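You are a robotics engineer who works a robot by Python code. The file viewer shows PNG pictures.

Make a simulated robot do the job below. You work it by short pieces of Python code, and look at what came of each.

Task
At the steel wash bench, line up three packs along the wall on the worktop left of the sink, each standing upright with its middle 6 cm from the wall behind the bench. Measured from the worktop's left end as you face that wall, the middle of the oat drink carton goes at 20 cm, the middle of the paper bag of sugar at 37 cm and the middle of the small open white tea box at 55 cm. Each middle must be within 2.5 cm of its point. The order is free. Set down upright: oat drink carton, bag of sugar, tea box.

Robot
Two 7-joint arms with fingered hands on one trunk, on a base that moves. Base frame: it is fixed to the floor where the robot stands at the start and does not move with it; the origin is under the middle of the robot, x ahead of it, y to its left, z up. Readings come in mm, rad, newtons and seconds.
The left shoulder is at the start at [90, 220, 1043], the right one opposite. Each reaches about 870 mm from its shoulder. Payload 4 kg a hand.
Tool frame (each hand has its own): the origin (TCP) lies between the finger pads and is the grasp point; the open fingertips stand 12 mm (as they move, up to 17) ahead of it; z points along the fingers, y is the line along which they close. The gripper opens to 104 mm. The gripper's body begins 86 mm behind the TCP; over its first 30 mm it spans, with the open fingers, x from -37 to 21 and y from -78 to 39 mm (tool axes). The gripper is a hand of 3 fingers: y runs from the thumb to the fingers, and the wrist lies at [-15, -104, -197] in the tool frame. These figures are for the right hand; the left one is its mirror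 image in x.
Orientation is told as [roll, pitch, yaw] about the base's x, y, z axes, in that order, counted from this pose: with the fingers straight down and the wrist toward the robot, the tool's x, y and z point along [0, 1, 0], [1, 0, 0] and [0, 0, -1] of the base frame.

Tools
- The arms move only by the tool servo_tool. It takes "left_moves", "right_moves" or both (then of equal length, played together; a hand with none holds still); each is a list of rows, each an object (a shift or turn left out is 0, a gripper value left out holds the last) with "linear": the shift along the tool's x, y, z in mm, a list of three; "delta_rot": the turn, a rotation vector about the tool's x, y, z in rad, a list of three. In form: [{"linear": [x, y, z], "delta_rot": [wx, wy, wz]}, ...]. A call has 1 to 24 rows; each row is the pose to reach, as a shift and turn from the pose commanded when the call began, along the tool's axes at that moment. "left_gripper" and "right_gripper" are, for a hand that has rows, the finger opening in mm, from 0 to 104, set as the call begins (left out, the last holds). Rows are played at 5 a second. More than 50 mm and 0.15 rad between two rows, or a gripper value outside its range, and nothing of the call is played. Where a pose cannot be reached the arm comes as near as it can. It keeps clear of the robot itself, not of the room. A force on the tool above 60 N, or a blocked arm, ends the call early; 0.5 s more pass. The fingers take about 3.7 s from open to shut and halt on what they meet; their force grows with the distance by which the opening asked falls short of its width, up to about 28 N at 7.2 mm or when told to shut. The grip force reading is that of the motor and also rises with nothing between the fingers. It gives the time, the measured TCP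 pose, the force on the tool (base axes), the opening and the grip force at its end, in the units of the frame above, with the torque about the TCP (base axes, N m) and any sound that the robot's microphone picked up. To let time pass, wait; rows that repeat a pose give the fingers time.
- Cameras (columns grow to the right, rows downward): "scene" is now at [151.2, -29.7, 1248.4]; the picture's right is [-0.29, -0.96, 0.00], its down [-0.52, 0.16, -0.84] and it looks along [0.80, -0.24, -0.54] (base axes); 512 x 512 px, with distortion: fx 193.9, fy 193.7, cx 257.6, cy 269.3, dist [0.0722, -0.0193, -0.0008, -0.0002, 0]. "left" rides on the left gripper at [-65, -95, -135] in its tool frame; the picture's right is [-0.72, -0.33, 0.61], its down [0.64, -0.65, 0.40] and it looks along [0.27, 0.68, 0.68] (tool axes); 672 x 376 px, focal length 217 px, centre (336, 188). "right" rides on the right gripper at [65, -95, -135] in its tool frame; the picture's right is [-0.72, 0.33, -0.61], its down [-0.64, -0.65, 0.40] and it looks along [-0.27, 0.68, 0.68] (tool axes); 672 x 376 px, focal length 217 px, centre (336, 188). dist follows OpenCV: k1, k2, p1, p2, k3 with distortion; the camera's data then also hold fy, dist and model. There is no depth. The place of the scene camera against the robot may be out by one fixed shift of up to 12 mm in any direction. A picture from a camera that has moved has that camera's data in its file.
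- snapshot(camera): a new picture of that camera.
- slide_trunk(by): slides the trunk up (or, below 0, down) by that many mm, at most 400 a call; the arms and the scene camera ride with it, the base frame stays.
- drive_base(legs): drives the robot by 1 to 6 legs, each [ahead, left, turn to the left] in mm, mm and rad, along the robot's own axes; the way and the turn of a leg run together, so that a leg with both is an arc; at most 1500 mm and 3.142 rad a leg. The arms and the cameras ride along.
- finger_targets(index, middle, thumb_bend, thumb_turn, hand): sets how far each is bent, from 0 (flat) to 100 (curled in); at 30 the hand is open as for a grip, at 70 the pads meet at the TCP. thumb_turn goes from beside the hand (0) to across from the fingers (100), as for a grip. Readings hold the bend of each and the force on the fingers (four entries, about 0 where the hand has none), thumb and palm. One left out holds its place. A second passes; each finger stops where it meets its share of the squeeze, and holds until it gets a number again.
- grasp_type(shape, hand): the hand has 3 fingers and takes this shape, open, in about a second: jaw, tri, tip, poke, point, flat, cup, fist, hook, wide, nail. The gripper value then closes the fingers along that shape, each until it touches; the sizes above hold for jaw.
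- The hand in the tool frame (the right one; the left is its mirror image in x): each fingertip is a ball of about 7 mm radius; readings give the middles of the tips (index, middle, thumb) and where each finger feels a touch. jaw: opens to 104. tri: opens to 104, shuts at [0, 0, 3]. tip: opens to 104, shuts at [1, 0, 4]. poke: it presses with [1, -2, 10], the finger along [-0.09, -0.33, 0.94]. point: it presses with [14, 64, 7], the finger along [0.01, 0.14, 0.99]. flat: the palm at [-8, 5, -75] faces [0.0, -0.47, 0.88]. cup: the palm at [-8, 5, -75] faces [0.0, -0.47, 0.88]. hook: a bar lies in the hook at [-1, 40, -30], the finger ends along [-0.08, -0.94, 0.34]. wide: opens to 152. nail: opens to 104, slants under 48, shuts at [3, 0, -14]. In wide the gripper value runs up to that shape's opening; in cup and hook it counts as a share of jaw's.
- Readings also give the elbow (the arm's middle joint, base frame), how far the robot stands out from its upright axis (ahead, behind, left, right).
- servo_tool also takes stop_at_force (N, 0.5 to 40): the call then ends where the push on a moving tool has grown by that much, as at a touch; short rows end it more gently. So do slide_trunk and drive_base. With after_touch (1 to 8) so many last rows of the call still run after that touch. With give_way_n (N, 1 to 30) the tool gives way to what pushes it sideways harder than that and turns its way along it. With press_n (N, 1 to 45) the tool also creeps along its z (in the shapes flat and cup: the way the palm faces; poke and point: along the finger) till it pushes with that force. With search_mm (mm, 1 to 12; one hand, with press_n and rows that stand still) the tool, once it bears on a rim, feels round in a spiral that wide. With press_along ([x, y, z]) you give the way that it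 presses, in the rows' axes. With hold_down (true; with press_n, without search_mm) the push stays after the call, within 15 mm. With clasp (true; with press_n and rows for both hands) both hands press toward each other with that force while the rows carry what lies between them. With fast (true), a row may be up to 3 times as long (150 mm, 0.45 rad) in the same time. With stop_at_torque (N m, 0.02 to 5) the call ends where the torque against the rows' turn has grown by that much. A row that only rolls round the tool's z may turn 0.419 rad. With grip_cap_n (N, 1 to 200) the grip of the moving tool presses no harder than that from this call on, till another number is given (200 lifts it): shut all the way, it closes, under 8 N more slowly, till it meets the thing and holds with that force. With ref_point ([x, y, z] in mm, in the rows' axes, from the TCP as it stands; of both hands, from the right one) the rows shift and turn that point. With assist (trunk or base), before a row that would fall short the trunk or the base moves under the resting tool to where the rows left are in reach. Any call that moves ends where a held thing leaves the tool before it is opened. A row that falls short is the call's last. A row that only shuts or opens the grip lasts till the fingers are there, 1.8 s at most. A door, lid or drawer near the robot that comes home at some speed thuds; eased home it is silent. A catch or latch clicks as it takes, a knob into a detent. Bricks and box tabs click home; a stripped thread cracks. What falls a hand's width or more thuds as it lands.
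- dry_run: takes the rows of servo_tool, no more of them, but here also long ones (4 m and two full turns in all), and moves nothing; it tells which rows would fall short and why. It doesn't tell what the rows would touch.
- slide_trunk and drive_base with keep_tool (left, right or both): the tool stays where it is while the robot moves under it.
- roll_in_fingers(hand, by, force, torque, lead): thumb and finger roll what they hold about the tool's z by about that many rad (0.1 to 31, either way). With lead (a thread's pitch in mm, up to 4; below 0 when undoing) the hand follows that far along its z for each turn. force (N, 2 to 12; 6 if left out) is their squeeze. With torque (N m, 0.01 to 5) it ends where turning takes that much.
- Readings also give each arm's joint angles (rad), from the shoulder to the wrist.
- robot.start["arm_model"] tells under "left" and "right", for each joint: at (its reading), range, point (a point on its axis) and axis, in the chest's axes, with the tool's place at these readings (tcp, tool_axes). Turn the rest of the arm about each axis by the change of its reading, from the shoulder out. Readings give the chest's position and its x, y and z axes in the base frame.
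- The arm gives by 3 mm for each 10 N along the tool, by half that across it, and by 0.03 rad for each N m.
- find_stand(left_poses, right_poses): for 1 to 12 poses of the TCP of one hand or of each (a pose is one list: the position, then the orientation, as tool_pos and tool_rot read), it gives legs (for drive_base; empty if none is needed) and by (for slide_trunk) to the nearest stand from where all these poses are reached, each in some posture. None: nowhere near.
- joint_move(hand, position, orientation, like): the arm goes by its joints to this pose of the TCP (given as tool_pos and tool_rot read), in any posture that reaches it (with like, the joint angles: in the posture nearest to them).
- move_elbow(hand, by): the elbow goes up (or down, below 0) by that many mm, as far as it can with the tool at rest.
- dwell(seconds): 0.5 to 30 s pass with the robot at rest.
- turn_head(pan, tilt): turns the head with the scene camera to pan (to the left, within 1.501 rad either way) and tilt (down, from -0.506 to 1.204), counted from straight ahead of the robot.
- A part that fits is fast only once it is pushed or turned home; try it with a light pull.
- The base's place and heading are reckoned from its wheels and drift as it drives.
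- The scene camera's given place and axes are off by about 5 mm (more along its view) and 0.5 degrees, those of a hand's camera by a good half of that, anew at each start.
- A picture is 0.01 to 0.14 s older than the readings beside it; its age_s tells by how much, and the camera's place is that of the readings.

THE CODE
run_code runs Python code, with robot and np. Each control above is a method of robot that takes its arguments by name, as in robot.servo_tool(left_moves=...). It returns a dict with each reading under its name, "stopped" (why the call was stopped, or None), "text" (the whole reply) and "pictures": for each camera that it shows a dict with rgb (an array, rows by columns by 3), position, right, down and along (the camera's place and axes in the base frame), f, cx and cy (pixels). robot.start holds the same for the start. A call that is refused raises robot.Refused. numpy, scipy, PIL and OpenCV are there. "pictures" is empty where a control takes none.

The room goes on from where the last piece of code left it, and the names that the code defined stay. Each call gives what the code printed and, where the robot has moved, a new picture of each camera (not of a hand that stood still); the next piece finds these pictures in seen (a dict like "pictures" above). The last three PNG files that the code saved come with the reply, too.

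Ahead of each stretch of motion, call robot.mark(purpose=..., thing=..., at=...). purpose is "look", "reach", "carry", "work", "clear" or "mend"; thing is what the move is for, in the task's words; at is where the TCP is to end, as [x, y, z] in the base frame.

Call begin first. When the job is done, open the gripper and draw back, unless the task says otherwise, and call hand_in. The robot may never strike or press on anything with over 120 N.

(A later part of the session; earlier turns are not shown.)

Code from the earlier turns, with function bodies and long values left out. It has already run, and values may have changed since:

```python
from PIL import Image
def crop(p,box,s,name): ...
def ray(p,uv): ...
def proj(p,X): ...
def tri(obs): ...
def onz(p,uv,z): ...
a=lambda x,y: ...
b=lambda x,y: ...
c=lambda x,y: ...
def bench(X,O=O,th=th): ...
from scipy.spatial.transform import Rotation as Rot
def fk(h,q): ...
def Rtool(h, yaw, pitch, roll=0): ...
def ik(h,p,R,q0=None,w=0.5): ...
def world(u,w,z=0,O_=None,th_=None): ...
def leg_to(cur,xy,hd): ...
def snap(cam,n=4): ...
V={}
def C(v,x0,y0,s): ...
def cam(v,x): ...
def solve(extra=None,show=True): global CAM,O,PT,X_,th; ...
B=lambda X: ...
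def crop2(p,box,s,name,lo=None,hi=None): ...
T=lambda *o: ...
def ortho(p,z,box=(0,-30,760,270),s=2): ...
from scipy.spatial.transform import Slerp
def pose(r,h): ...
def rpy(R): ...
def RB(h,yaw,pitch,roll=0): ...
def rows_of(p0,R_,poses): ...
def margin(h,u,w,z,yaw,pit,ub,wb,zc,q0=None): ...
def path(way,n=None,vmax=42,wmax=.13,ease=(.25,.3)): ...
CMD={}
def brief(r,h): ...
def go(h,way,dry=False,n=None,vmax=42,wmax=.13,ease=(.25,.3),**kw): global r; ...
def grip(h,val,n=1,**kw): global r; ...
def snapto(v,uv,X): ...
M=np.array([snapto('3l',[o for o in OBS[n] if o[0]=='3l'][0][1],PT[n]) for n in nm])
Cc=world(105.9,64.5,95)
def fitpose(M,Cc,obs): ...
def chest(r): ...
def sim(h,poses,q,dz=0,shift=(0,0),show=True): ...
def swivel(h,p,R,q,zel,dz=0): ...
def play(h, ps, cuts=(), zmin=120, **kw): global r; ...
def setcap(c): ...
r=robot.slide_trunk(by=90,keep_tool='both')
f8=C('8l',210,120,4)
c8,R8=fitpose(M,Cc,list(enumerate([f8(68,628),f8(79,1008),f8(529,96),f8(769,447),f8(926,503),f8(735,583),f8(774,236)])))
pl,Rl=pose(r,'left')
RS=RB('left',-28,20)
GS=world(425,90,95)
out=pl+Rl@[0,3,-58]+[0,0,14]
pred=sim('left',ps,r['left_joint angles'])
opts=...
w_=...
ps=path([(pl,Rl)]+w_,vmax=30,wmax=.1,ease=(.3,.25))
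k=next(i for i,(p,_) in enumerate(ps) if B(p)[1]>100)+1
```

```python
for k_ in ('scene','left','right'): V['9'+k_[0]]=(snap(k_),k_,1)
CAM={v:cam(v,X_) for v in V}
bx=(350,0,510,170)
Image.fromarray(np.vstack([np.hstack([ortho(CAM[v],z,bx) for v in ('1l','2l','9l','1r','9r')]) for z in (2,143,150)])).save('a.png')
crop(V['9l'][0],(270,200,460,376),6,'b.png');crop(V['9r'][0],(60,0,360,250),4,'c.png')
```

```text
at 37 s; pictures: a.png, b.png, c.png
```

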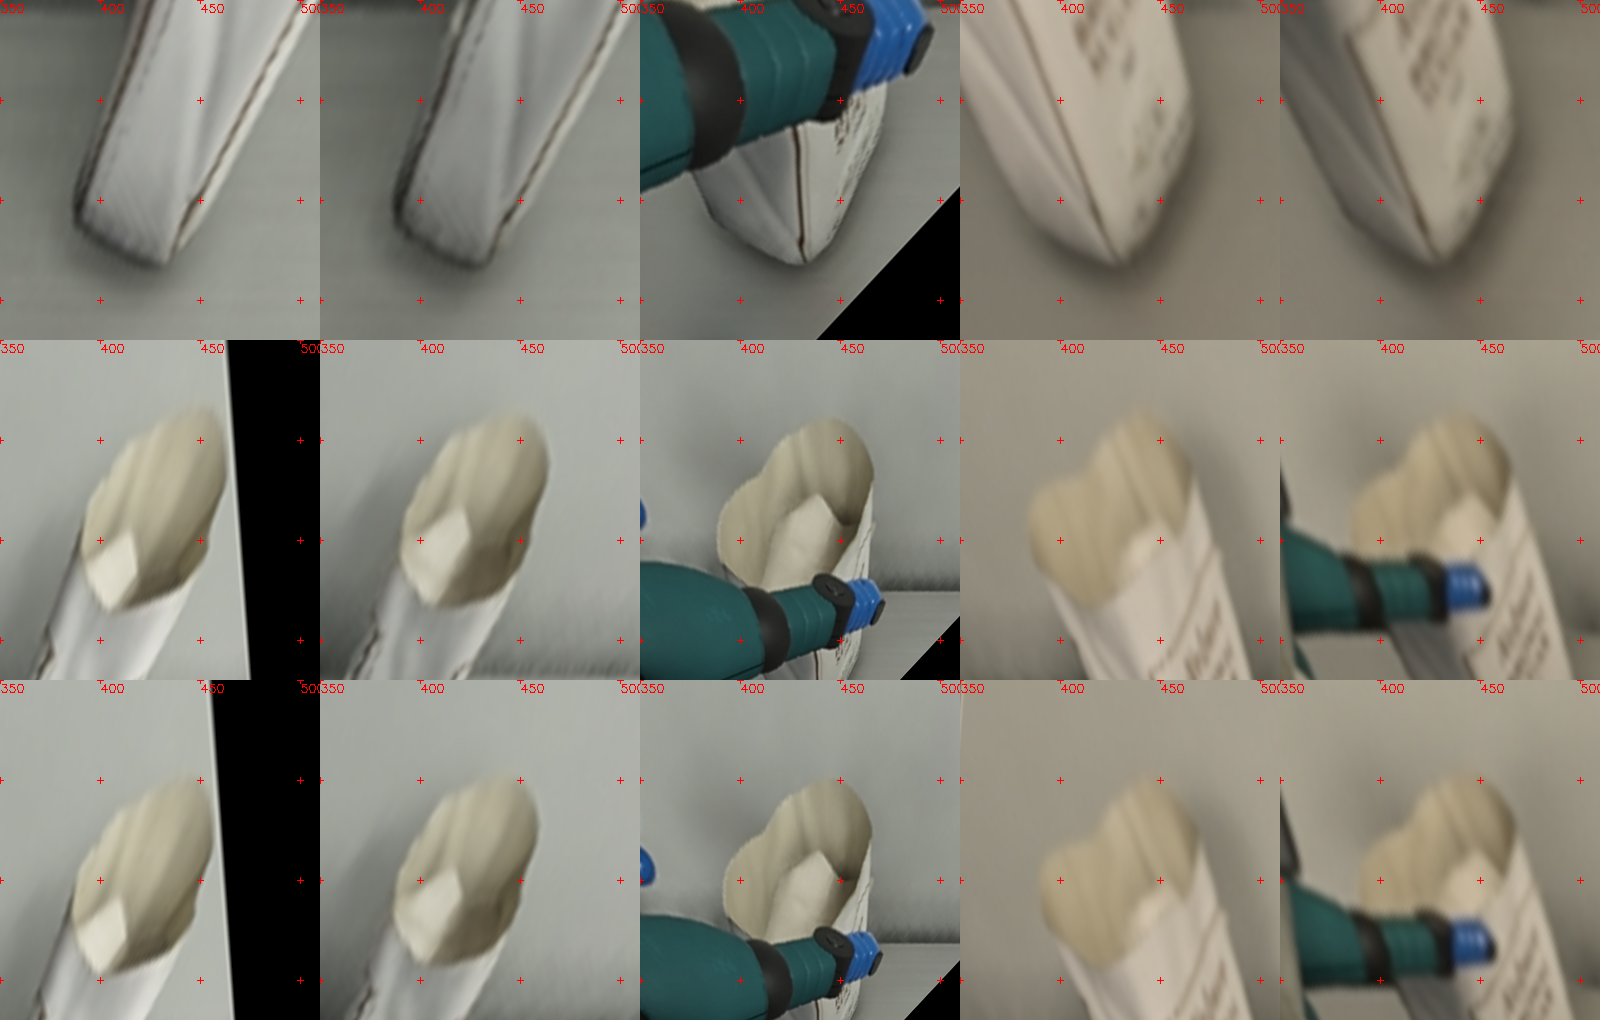

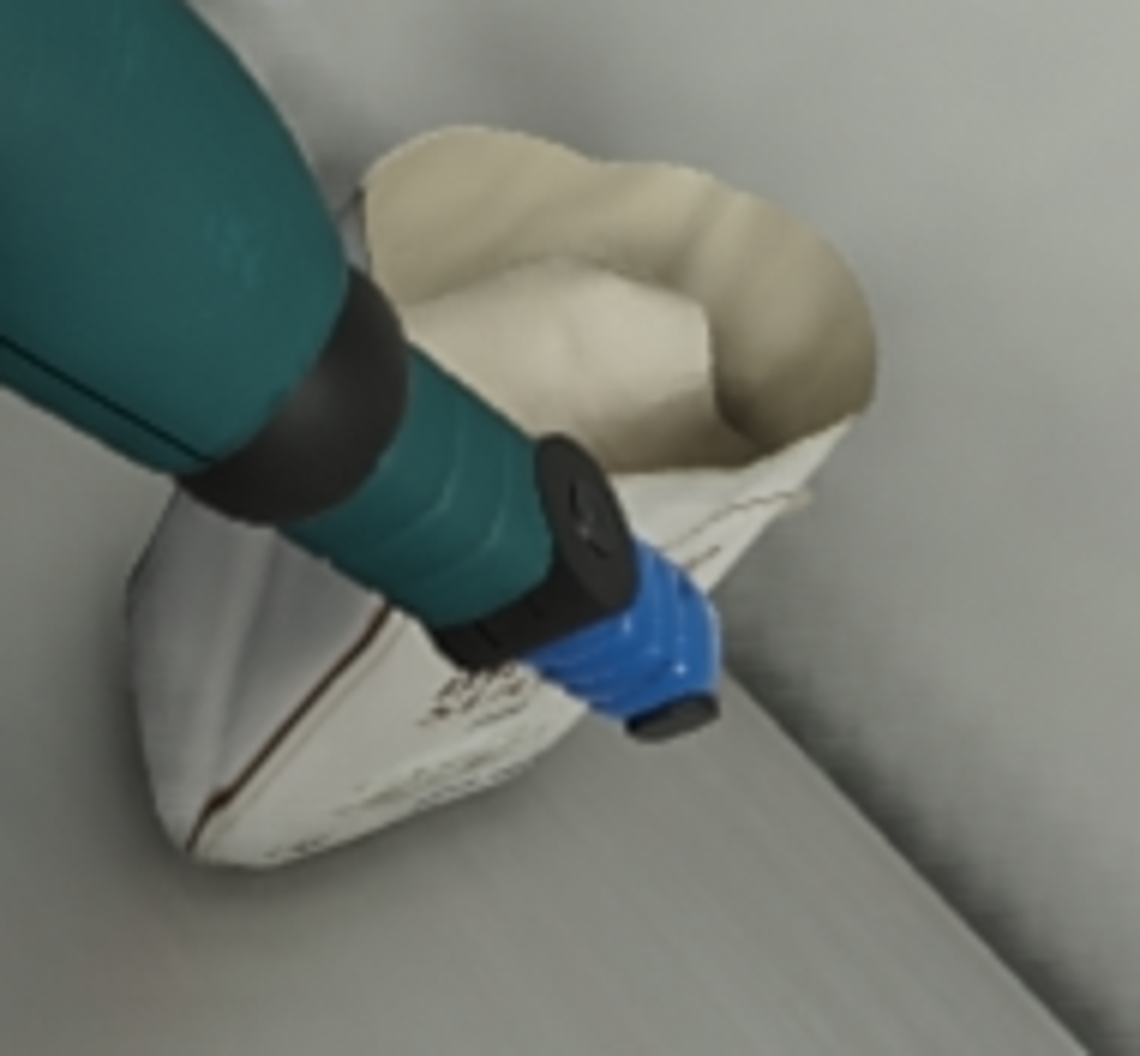

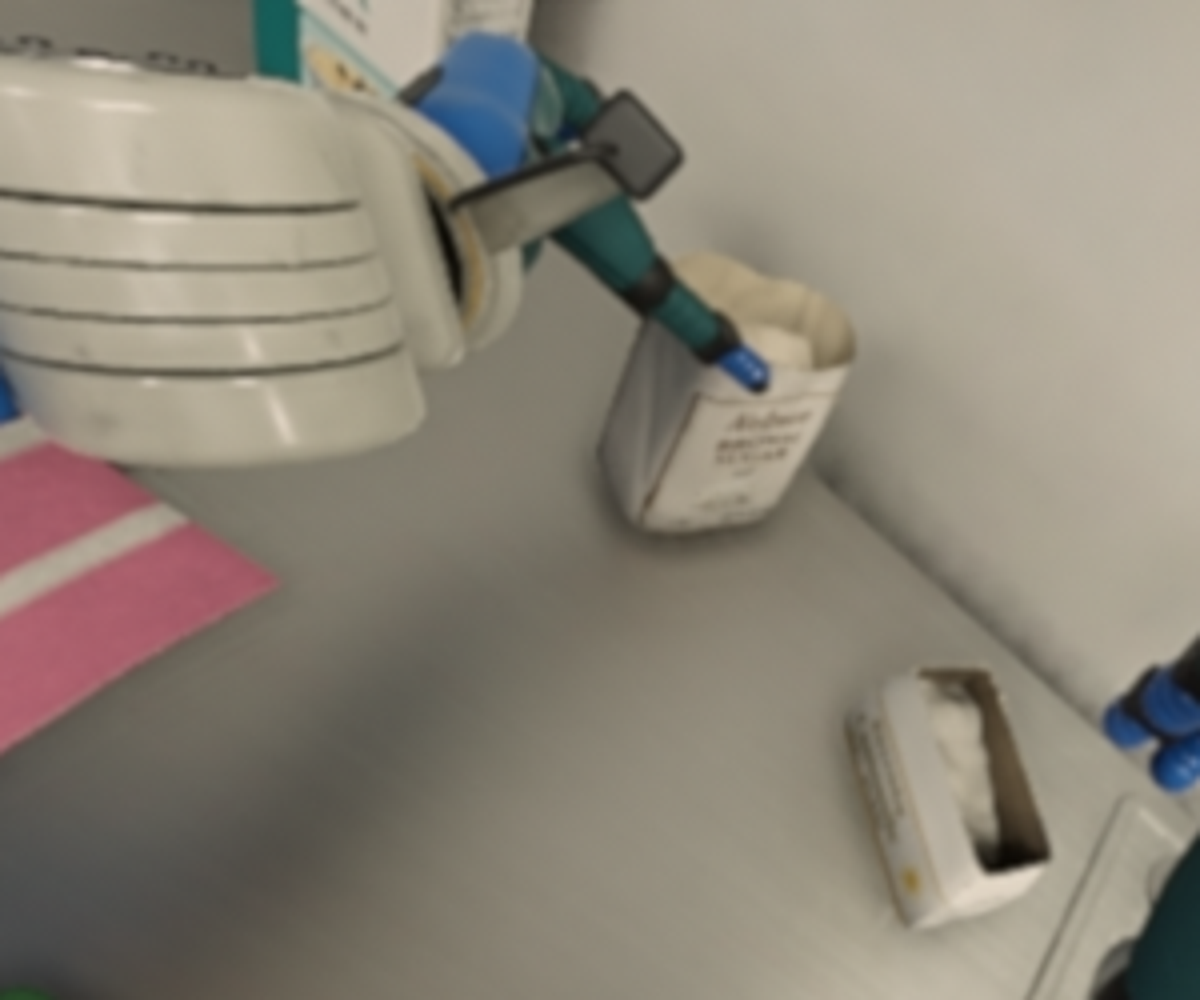

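```python
RS=RB('left',-26.5,17);GS=world(425.3,92.5,92);CMD['left']=pose(r,'left')
robot.mark(purpose="reach",thing="paper bag of sugar",at=GS.round().tolist())
ok=play('left',path([CMD['left'],(world(415,113,122),RB('left',-26.5,20)),(GS,RS)],vmax=17,wmax=.08),zmin=110)
if ok and np.linalg.norm(r['left_wrist_force'])<2 and max(r['left_finger forces'])<.8:
    V['al']=(snap('left',2),'left',1)
    grip('left',40,1,grip_cap_n=20)
    V['bl']=(snap('left',2),'left',1)
    crop(V['al'][0],(210,100,480,376),4,'a.png');crop(V['bl'][0],(210,100,480,376),4,'b.png')
```

```text
elbow z [154, 147, 141, 138, 138, 142, 147, 149]
  err 0.0 q end [ 1.08  0.06 -0.66  0.78 -0.53 -0.91  2.74] elbow end [247. 574. 149.] wrist [433. 312. 135.]
t 39.5 stopped None | tcp [426.5  93.6  91.8] yaw -26.6 pitch 16.9 ytilt -0.1
  F [0.0, -0.2, 0.2] M [-0.02, 0.01, 0.0] gap 103.8 grip 0.2 [0.0, 0.0, 0.0, 0.0, 0.0, 0.0] [[-6.1, 59.0, 2.6], [11.1, 58.8, 3.9], [-0.1, -59.3, 1.1]]
  q [1.061, 0.054, -0.635, 0.808, -0.548, -0.916, 2.716] elbow [245. 580. 142.] chest [397.2, -608.7, 1193.8] [395.5, -607.6, 0.315]
  > left joints allow a turn about the tool's z of: [1.222, -1.745]
  > stops so far: 1
t 41.0 stopped None | tcp [426.2  93.4  91.6] yaw -26.6 pitch 16.9 ytilt -0.1
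  F [0.3, -0.4, 0.5] M [-0.01, 0.02, 0.01] gap 54.2 grip 19.9 [12.7, 6.4, 0.0, 0.1, 18.7, 0.0] [[-5.8, 34.6, 4.9], [10.5, 36.1, 2.8], [-0.5, -34.0, 2.8]]
  q [1.063, 0.054, -0.635, 0.808, -0.548, -0.916, 2.716] elbow [249. 577. 145.] chest [397.4, -608.4, 1193.8] [395.5, -607.6, 0.315]
  > left_mean force: [0.13, 0.54, -0.12]
  > left_touch: [[-6.2, 31.2, 4.4], [11.7, 31.5, 3.5], [0.1, -30.6, 2.8]]
  > right_mean force: [-0.04, 0.01, -0.02]
  > left joints allow a turn about the tool's z of: [1.222, -1.745]
  > stops so far: 1
at 41 s; pictures: scene, left, a.png, b.png
```

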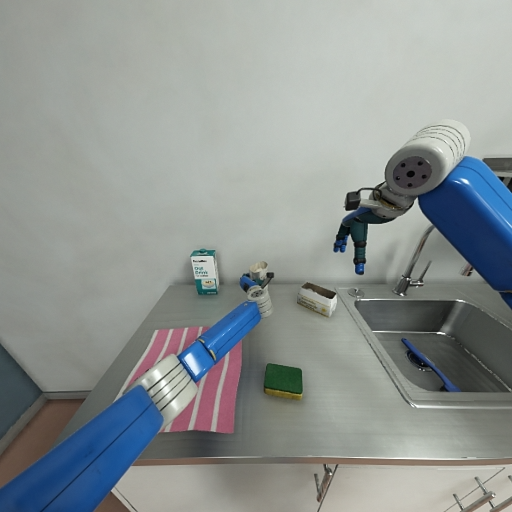

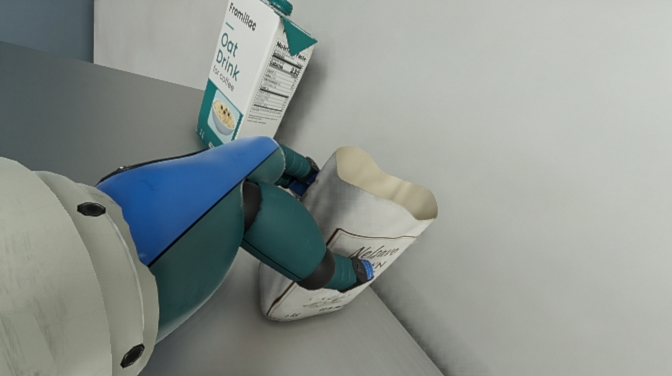

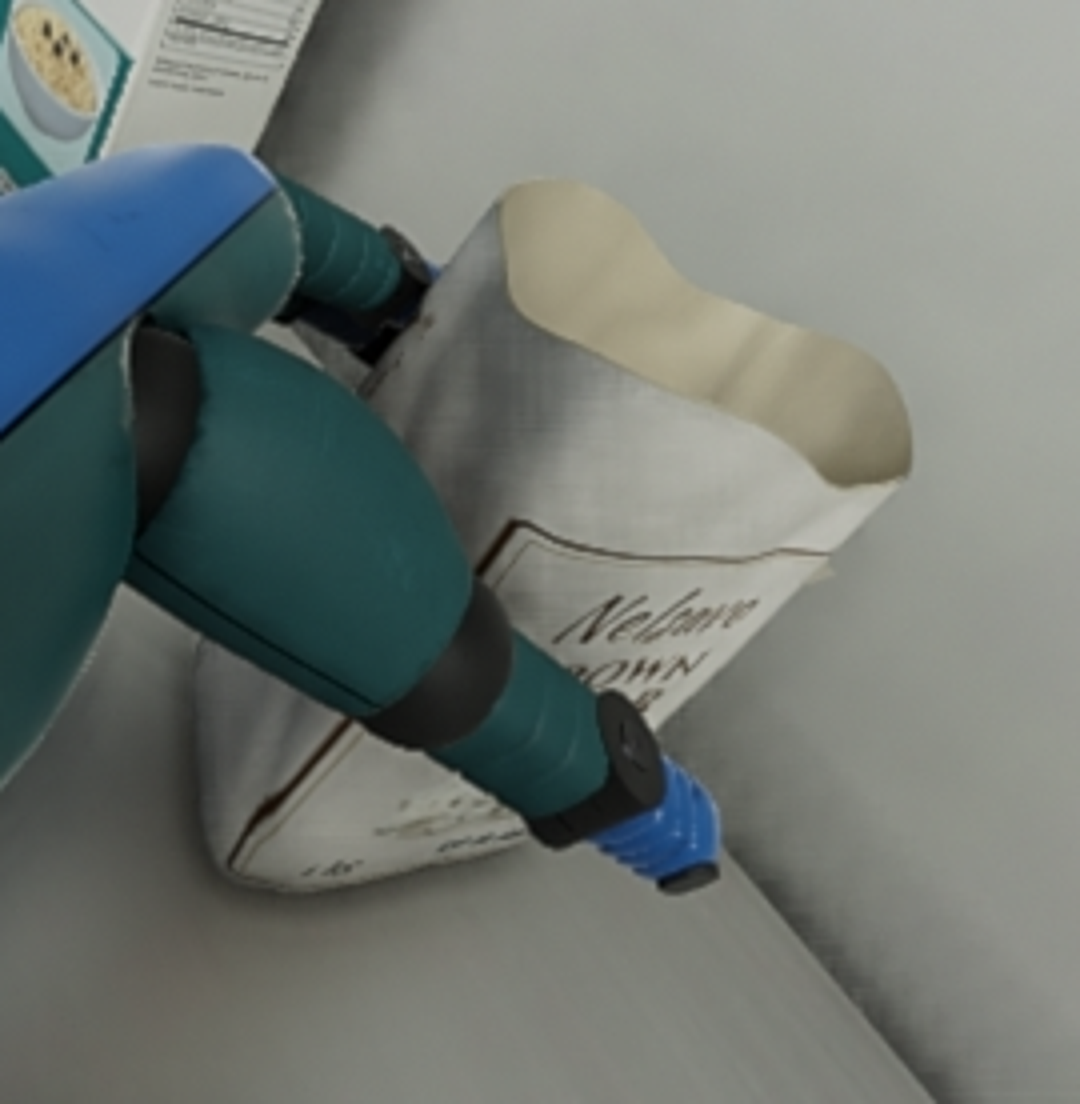

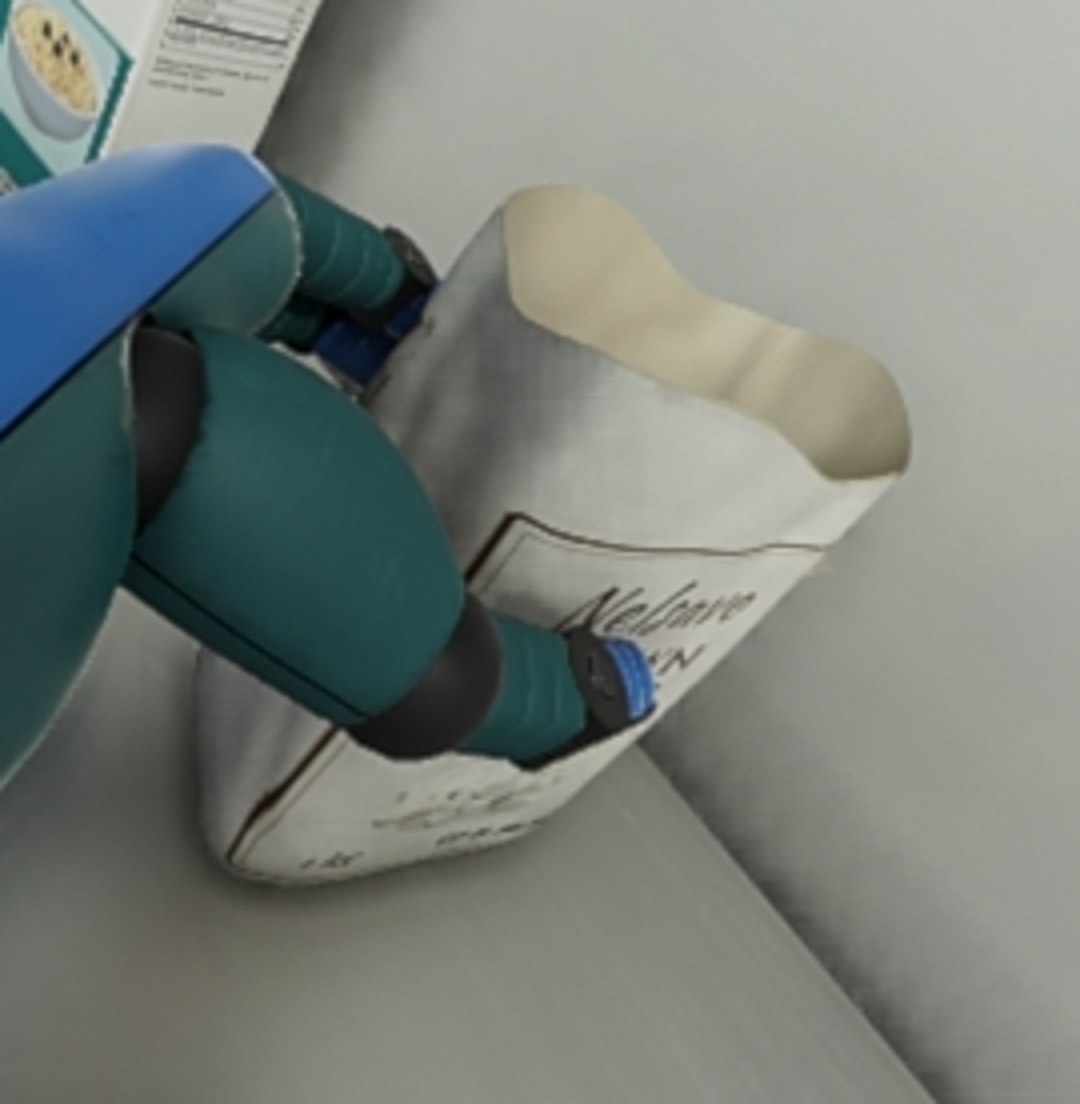

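```python
for v,uv in [('bl',(95,0)),('bl',(93.7,62)),('9l',(110.5,0)),('9l',(132.5,146)),('8l',(273,0)),('8l',(186,151))]:
    o,d=ray(cam(v,X_),uv);o_,d_=B(o),B(o+d)-B(o);print(v,(o_+d_*(-993-o_[0])/d_[0]).round())
pS=pose(r,'left');tS=world(*(B(CMD['left'][0])+[-58,-36,0]))
robot.mark(purpose="carry",thing="paper bag of sugar",at=tS.round().tolist())
b_=B(CMD['left'][0]);e_=B(tS)
ok=play('left',path([CMD['left'],(world(*(b_+[-1,0,12])),RS),(world(*((b_+e_)/2+[0,0,21])),RS),(world(*(e_+[1,4,12])),RS)],vmax=13,ease=(.35,.3)),zmin=110)
V['cl']=(snap('left',2),'left',1);V['cr']=(snap('right',2),'right',1)
crop(V['cl'][0],(210,100,480,376),4,'a.png');crop(V['cr'][0],(60,0,360,250),4,'c.png')
```

```text
bl [-993.  -16. -150.]
bl [-993.  -14. -403.]
9l [-993.  -17.   48.]
9l [-993.   -6. -642.]
8l [-993.  -14.  299.]
8l [-993.   -6. -601.]
  elbow z [147, 147, 149, 152, 155, 158, 160, 161, 162, 162]
  err 0.0 q end [ 1.11  0.13 -0.6   0.71 -0.49 -0.79  2.68] elbow end [226. 564. 162.] wrist [376. 280. 147.]
t 44.2 stopped None | tcp [368.2  60.3 103.4] yaw -26.6 pitch 16.7 ytilt -0.3
  F [-0.2, 0.7, -10.0] M [0.0, 0.06, 0.0] gap 52.8 grip 20.6 [11.6, 6.6, 0.0, 0.0, 18.2, 0.0] [[-4.3, 35.3, 4.0], [12.7, 36.5, 3.6], [1.0, -35.0, 2.6]]
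  q [1.087, 0.148, -0.611, 0.77, -0.473, -0.815, 2.681] elbow [218. 567. 157.] chest [399.2, -608.2, 1194.4] [395.5, -607.6, 0.315]
  > left_touch: [[-4.8, 31.1, 4.2], [11.3, 30.8, 4.4], [1.4, -29.2, 2.4]]
  > left joints allow a turn about the tool's z of: [0.873, -1.222]
  > stops so far: 1
at 44 s; pictures: scene, left, a.png, c.png
```

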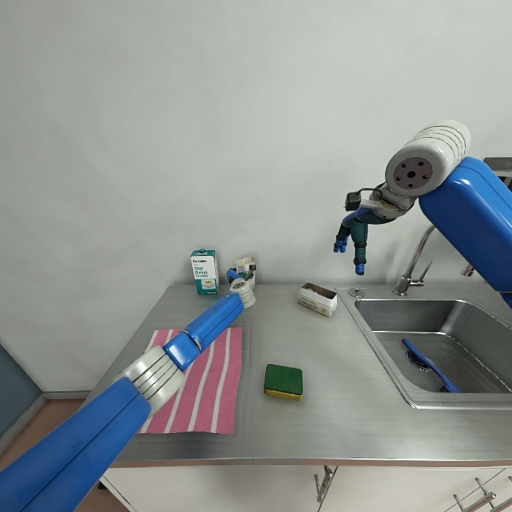

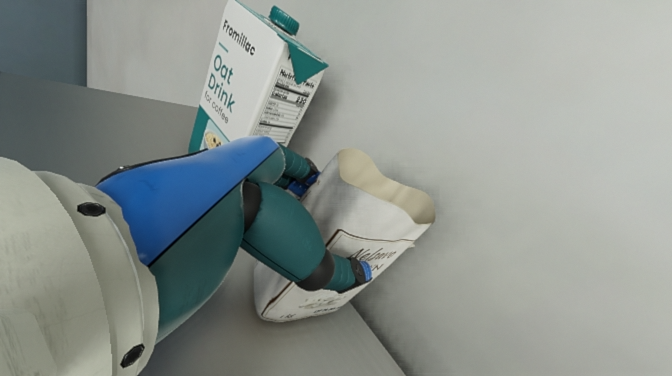

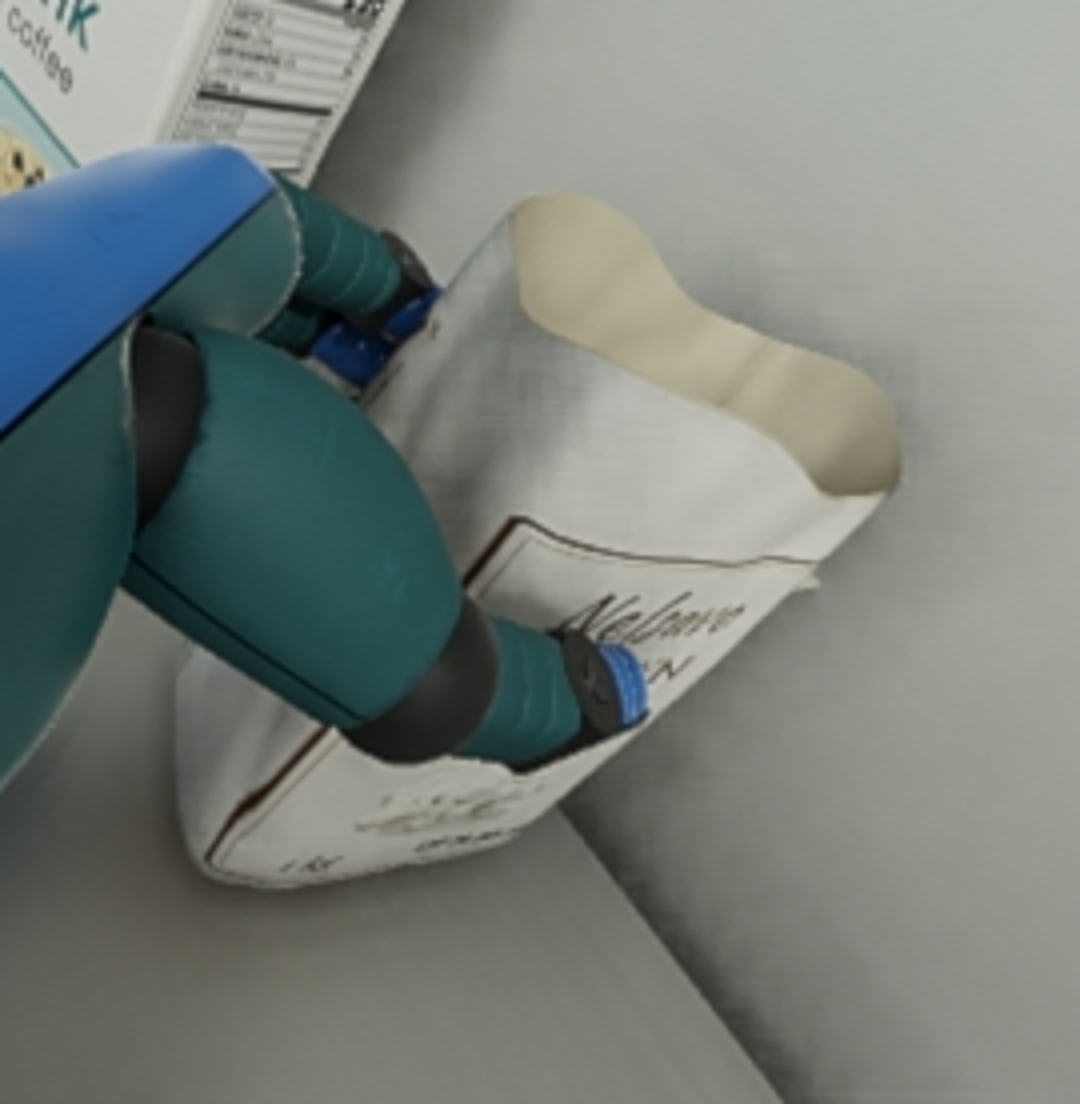

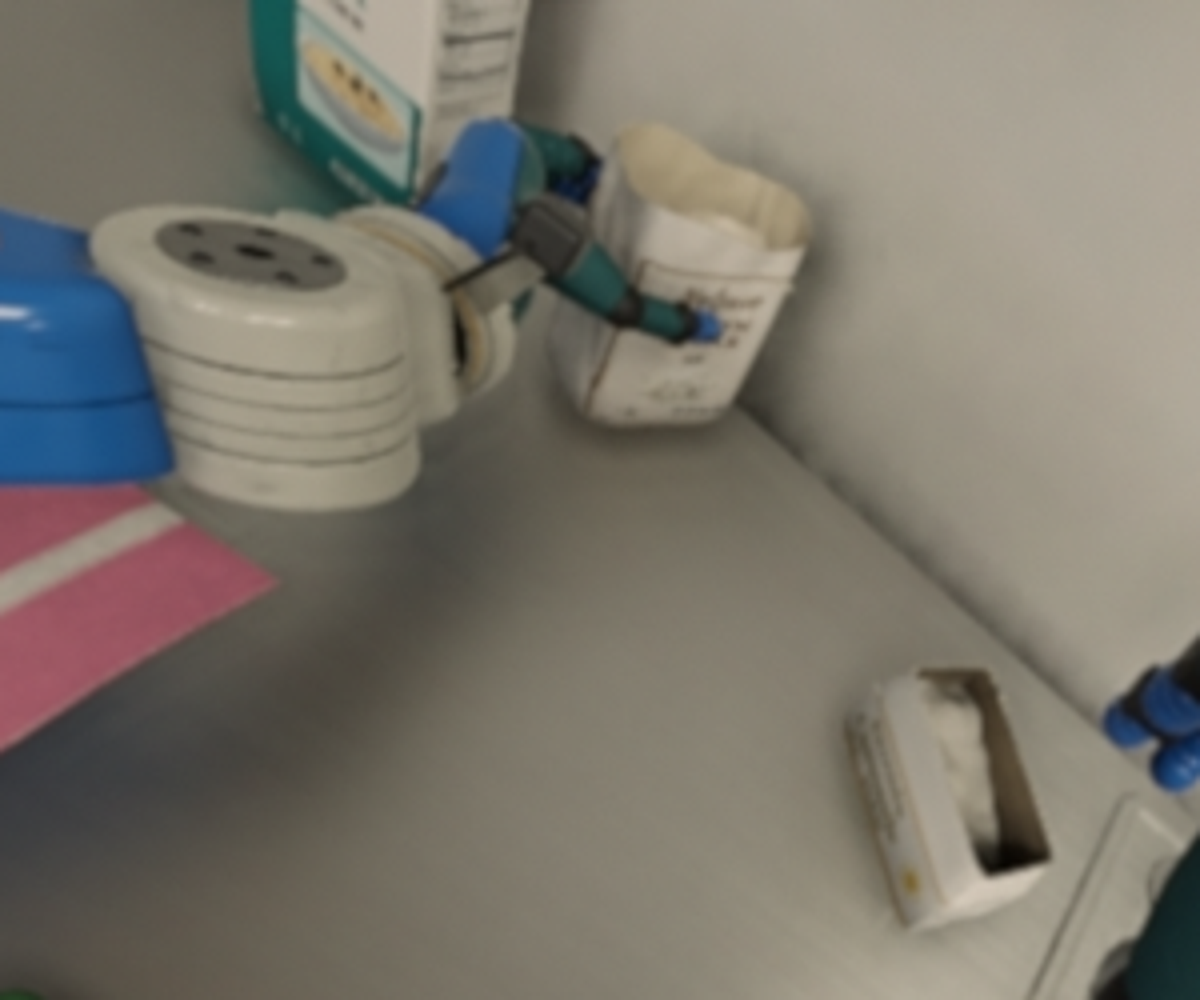

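```python
RS2=RB('left',-26.5,14.5)
robot.mark(purpose="carry",thing="paper bag of sugar",at=world(367.5,56.5,90).round().tolist())
go('left',[(world(367.5,56.5,96),RS2),(world(367.5,56.5,83),RS2)],n=7,ease=(.01,.01),wmax=.3,stop_at_force=8)
V['dl']=(snap('left',2),'left',1);V['dr']=(snap('right',2),'right',1)
CAM={v:cam(v,X_) for v in V}
bx=(290,-30,450,140)
Image.fromarray(np.vstack([np.hstack([ortho(CAM[v],z,bx,3) for v in ('dl','dr')]) for z in (2,144)])).save('a.png')
```

```text
t 46.1 stopped stopped in row 7 (left hand): the force on the tool changed by as much as was asked; the commanded pose now lies on the row's line, as far along as the tool got | tcp [369.9  56.2  92.1] yaw -26.7 pitch 14.2 ytilt -0.1
  F [0.4, -0.5, -4.5] M [0.1, 0.05, -0.03] gap 52.6 grip 19.9 [11.6, 6.8, 0.1, 0.1, 19.2, 0.1] [[-4.3, 35.3, 4.0], [11.3, 36.2, 4.1], [0.3, -33.7, 4.0]]
  q [1.098, 0.122, -0.623, 0.672, -0.578, -0.747, 2.817] elbow [226. 569. 159.] chest [398.7, -608.9, 1194.8] [395.5, -607.6, 0.315]
  > left_touch: [[-5.2, 30.8, 3.5], [11.1, 31.0, 4.5], [0.6, -29.6, 3.9]]
  > left joints allow a turn about the tool's z of: [0.524, -1.222]
  > stops so far: 1
  > stopped in row 7 (left hand): the force on the tool changed by as much as was asked; the commanded pose now lies on the row's line, as far along as the tool got
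at 46 s; pictures: scene, left, a.png
```

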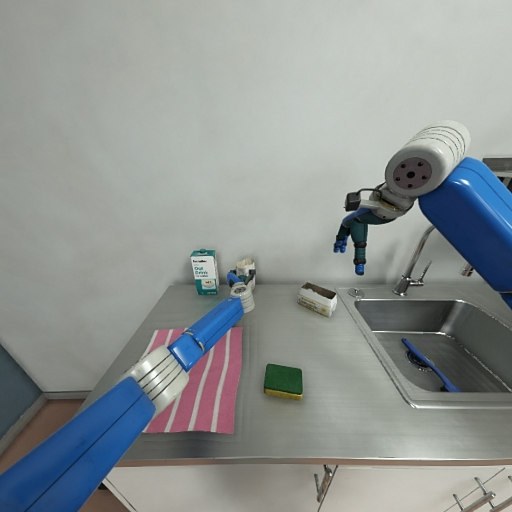

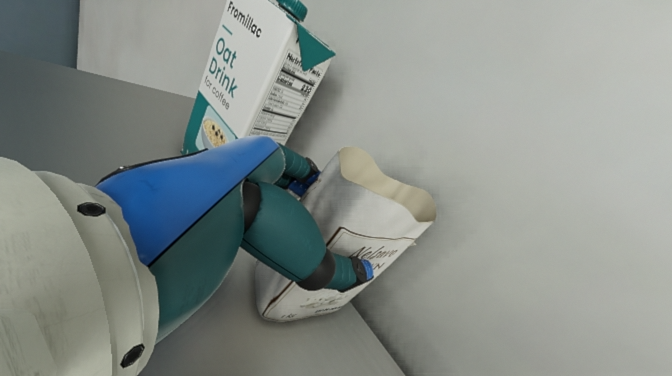

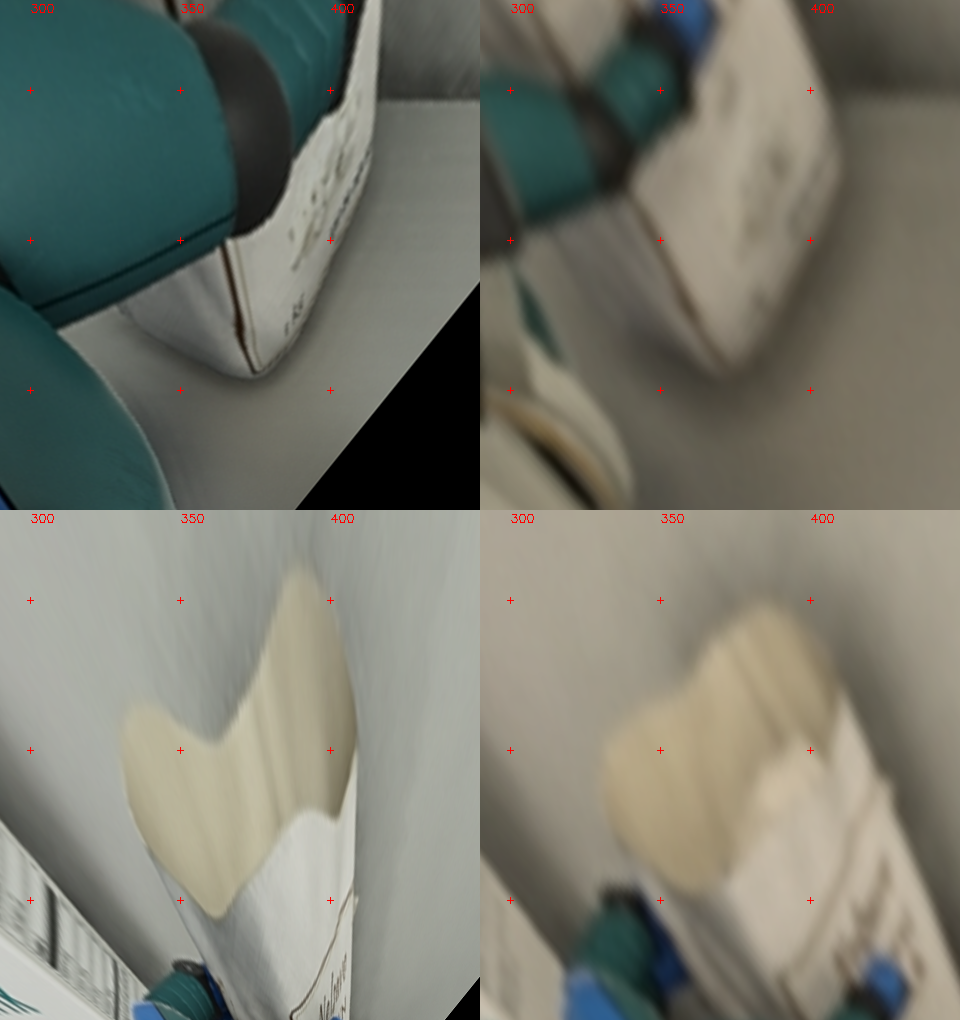

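```python
CMD['left']=pose(r,'left');pl,Rl=CMD['left']
wl=[(world(360,76,122),RB('left',-27,20)),(world(338,120,200),RB('left',-28,32)),(world(250,270,290),RB('left',-35,45))]
psl=path([CMD['left']]+wl,vmax=32,wmax=.1,ease=(.4,.3));sim('left',psl,r['left_joint angles'])
top=np.mean([B(PT[n]) for n in ('ttFL','ttFR','ttBR','ttBL')],0);print('tea top',top)
CMD['right']=pose(r,'right')
def teapath(pit,yp=0):
    RT=RB('right',-39,pit);GT=world(655,169,48);RP=RB('right',yp,pit)
    Rm=Slerp([0,1],Rot.from_matrix([CMD['right'][1],RB('right',-39,pit+8)]))
    a_=path([CMD['right'],(world(640,260,250),Rm(.55).as_matrix()),(world(640,188,135),Rm(1).as_matrix())])
    return a_,path([a_[-1],(GT,RT)],n=4),path([(GT,RT),(world(605,115,75),RB('right',-18,pit)),(world(550,53,48),RP)],n=7)
for pit in (22,30):
 for sh,dz in (((0,0),-50),((-70,-12),-40),((-110,-12),-40),((-110,-12),0),((-150,-12),0),((-150,0),0),((-150,0),-40)):
    print(pit,sh,dz);sim('right',sum(teapath(pit),[]),r['right_joint angles'],dz,sh)
```

```text
elbow z [161, 157, 153, 152, 155, 163, 173, 178, 183, 188, 191, 192, 192, 191, 190, 189]
  err 0.0 q end [ 1.01  0.62 -0.3   1.89  0.35 -1.84  1.78] elbow end [ 64. 580. 190.] wrist [249. 453. 419.]
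tea top [657.53  166.63   82.807]
22 (0, 0) -50
  elbow z [282, 281, 279, 276, 272, 267, 261, 255, 249, 242, 235, 229, 231, 253, 273, 290, 301, 305, 302, 280, 257, 236, 221, 211, 171, 173, 167, 160, 150, 136, 143, 138, 132, 136, 158, 183, 181]
  err 15.7 q end [ 1.39 -0.13  1.1   0.19 -2.16 -0.88  2.86] elbow end [544. 552. 181.] wrist [452. 252. 110.]
22 (-70, -12) -40
  elbow z [278, 277, 274, 271, 267, 261, 255, 248, 241, 234, 226, 219, 211, 204, 197, 233, 261, 278, 286, 278, 256, 235, 219, 207, 200, 141, 134, 124, 119, 112, 109, 105, 105, 107, 114, 126, 132]
  err 17.3 q end [ 1.12  0.16 -0.45  0.59 -0.6  -1.08  2.74] elbow end [547. 546. 133.] wrist [446. 242. 108.]
22 (-110, -12) -40
  elbow z [275, 274, 271, 268, 263, 257, 250, 243, 236, 228, 220, 212, 204, 196, 189, 181, 173, 156, 140, 134, 134, 135, 136, 138, 140, 141, 134, 123, 116, 111, 109, 107, 107, 110, 115, 123, 127]
  err 0.0 q end [ 1.08  0.27 -0.54  0.68 -0.48 -1.08  2.73] elbow end [542. 547. 128.] wrist [446. 242. 108.]
22 (-110, -12) 0
  elbow z [291, 289, 287, 283, 278, 272, 265, 257, 249, 240, 232, 223, 214, 206, 198, 191, 183, 177, 172, 169, 168, 168, 169, 171, 173, 173, 167, 159, 139, 133, 127, 119, 116, 119, 128, 145, 155]
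  err 0.0 q end [ 1.06  0.12 -0.15  0.51 -0.9  -0.92  2.74] elbow end [507. 554. 156.] wrist [446. 242. 108.]
22 (-150, -12) 0
  elbow z [288, 286, 284, 280, 275, 268, 260, 252, 243, 234, 224, 215, 206, 198, 189, 182, 174, 168, 163, 161, 160, 160, 162, 164, 165, 166, 160, 152, 139, 131, 127, 120, 118, 121, 129, 142, 150]
  err 0.0 q end [ 1.02  0.23 -0.3   0.58 -0.72 -0.92  2.73] elbow end [499. 556. 150.] wrist [446. 242. 108.]
22 (-150, 0) 0
  elbow z [291, 290, 287, 283, 278, 271, 263, 255, 246, 237, 228, 219, 210, 201, 193, 186, 179, 173, 169, 167, 167, 168, 171, 173, 176, 177, 171, 164, 150, 149, 141, 128, 124, 126, 138, 162, 183]
  err 0.1 q end [ 1.15  0.13  0.14  0.31 -1.18 -0.76  2.79] elbow end [469. 553. 184.] wrist [446. 242. 108.]
22 (-150, 0) -40
  elbow z [276, 275, 272, 268, 263, 257, 249, 241, 233, 225, 216, 208, 200, 192, 184, 176, 169, 163, 158, 155, 153, 154, 155, 156, 158, 159, 152, 141, 131, 121, 118, 114, 113, 116, 122, 132, 138]
  err 0.0 q end [ 1.11  0.3  -0.49  0.57 -0.5  -0.97  2.72] elbow end [509. 555. 139.] wrist [446. 242. 108.]
30 (0, 0) -50
  elbow z [282, 281, 280, 277, 274, 270, 264, 259, 254, 248, 246, 258, 272, 287, 300, 308, 310, 307, 299, 286, 268, 253, 242, 236, 233, 217, 192, 182, 181, 179, 156, 152, 159, 201, 196, 194]
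  err 13.1 q end [ 1.44 -0.12  1.23  0.19 -2.13 -0.91  2.66] elbow end [545. 549. 194.] wrist [454. 246. 135.]
30 (-70, -12) -40
  elbow z [278, 277, 275, 272, 269, 264, 258, 252, 246, 240, 233, 227, 220, 239, 260, 277, 288, 292, 291, 285, 269, 254, 243, 236, 233, 212, 180, 154, 143, 142, 143, 144, 147, 152, 160, 165]
  err 10.1 q end [ 1.23  0.23 -0.72  0.52 -0.21 -1.15  2.66] elbow end [551. 533. 165.] wrist [446. 231. 134.]
30 (-110, -12) -40
  elbow z [276, 274, 272, 269, 265, 260, 254, 248, 241, 234, 227, 220, 214, 207, 200, 227, 249, 261, 264, 262, 257, 252, 241, 234, 232, 213, 183, 155, 144, 144, 145, 148, 150, 153, 157, 160]
  err 2.3 q end [ 1.19  0.34 -0.78  0.63 -0.13 -1.14  2.65] elbow end [547. 535. 161.] wrist [446. 231. 134.]
30 (-110, -12) 0
  elbow z [291, 289, 287, 284, 280, 275, 268, 261, 254, 247, 239, 232, 224, 217, 210, 203, 174, 164, 163, 164, 167, 170, 173, 176, 177, 171, 162, 158, 158, 155, 152, 152, 155, 163, 175, 184]
  err 0.0 q end [ 1.16  0.22 -0.54  0.46 -0.4  -1.02  2.66] elbow end [518. 540. 184.] wrist [446. 231. 134.]
30 (-150, -12) 0
  elbow z [288, 287, 284, 281, 276, 270, 263, 256, 248, 241, 233, 225, 217, 210, 203, 196, 190, 185, 182, 180, 181, 182, 184, 186, 186, 180, 170, 163, 162, 160, 159, 160, 162, 168, 176, 181]
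  err 0.0 q end [ 1.13  0.32 -0.65  0.54 -0.26 -1.01  2.65] elbow end [512. 542. 182.] wrist [446. 231. 134.]
30 (-150, 0) 0
  elbow z [292, 290, 288, 284, 280, 274, 267, 259, 252, 244, 236, 228, 221, 213, 206, 200, 194, 190, 188, 188, 189, 191, 194, 197, 198, 191, 183, 179, 177, 172, 167, 166, 169, 178, 195, 216]
  err 1.0 q end [ 1.27  0.22 -0.64  0.19 -0.31 -0.84  2.71] elbow end [466. 542. 217.] wrist [446. 233. 134.]
30 (-150, 0) -40
  elbow z [276, 275, 273, 269, 265, 259, 253, 246, 239, 231, 224, 217, 210, 203, 196, 190, 184, 179, 175, 174, 175, 176, 178, 179, 180, 172, 160, 151, 148, 147, 146, 148, 150, 154, 162, 167]
  err 0.0 q end [ 1.21  0.34 -0.68  0.5  -0.18 -1.02  2.6 ] elbow end [507. 545. 168.] wrist [446. 231. 134.]
at 46 s; pictures: none, as the robot has not moved
```

```python
robot.mark(purpose="clear",thing="paper bag of sugar",at=wl[-1][0].round().tolist())
grip('left',92,1)
ok=r['left_finger_gap']>80 and max(r['left_finger forces'])<1 and play('left',psl,zmin=120)
if ok:
    for k_ in ('scene','left','right'): V['e'+k_[0]]=(snap(k_),k_,1)
    robot.mark(purpose="reach",thing="small open white tea box",at=world(655,169,48).round().tolist())
    r=robot.drive_base(legs=[[12,150,0]]);brief(r,'right');print(B(np.r_[r['robot x, y, heading'][:2],0]))
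    for k_ in ('scene','left','right'): V['f'+k_[0]]=(snap(k_),k_,2)
    CAM={v:cam(v,X_) for v in V}
    for n_,vs in (('a.png',('er','fr')),('b.png',('el','fl')),('c.png',('es','fs'))):
        Image.fromarray(np.vstack([ortho(CAM[v],1.5,(0,-30,800,340)) for v in vs])).save(n_)
```

```text
t 48.7 stopped None | tcp [368.3  56.9  91.1] yaw -26.7 pitch 14.2 ytilt -0.1
  F [0.0, 0.3, 1.2] M [0.0, 0.0, -0.01] gap 92.8 grip 0.0 [0.0, 0.0, 0.0, 0.0, 0.1, 0.1] [[-5.3, 54.0, 4.3], [10.8, 54.7, 4.3], [0.1, -54.0, 3.0]]
  q [1.103, 0.117, -0.621, 0.654, -0.581, -0.738, 2.824] elbow [228. 566. 162.] chest [398.2, -608.4, 1194.4] [395.5, -607.6, 0.315]
  > left_mean force: [0.06, -0.01, -0.87]
  > right_mean force: [0.06, 0.05, -0.06]
  > left joints allow a turn about the tool's z of: [0.349, -1.222]
  > stops so far: 1
  elbow z [161, 157, 153, 152, 155, 163, 172, 178, 183, 187, 190, 192, 191, 190, 189, 189]
  err 0.0 q end [ 1.01  0.62 -0.29  1.89  0.34 -1.84  1.78] elbow end [ 64. 580. 189.] wrist [249. 453. 419.]
t 52.9 stopped None | tcp [249.  271.7 288.8] yaw -34.7 pitch 45.0 ytilt 0.0
  F [0.2, -0.7, 0.4] M [0.01, 0.01, -0.02] gap 93.0 grip 0.0 [0.0, 0.1, 0.0, 0.0, 0.0, 0.1] [[-5.3, 54.0, 4.3], [10.8, 54.7, 4.3], [0.1, -54.0, 3.0]]
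  q [1.002, 0.609, -0.286, 1.895, 0.326, -1.852, 1.773] elbow [ 64. 581. 188.] chest [396.4, -607.7, 1195.1] [395.5, -607.6, 0.315]
  > left joints allow a turn about the tool's z of: [1.571, -1.222]
  > stops so far: 1
t 54.9 stopped None | tcp [485.5 361.7 319.9] yaw -146.2 pitch 89.8 ytilt -0.2
  F [-0.3, 0.5, -0.1] M [-0.04, -0.01, 0.02] gap 104.0 grip 0.0 [0.1, 0.1, 0.1, 0.1, 0.0, 0.1] [[6.1, 58.3, 3.0], [-11.2, 59.2, 3.7], [-0.1, -58.8, 2.2]]
  q [1.215, 1.033, -0.374, 1.852, 1.152, -1.899, 0.787] elbow [701. 603. 303.] chest [361.6, -460.8, 1195.6] [357.0, -461.2, 0.317]
  > stops so far: 1
[ 262.763  933.273 -909.893]
at 55 s; pictures: scene, right, left, a.png, b.png, c.png
```

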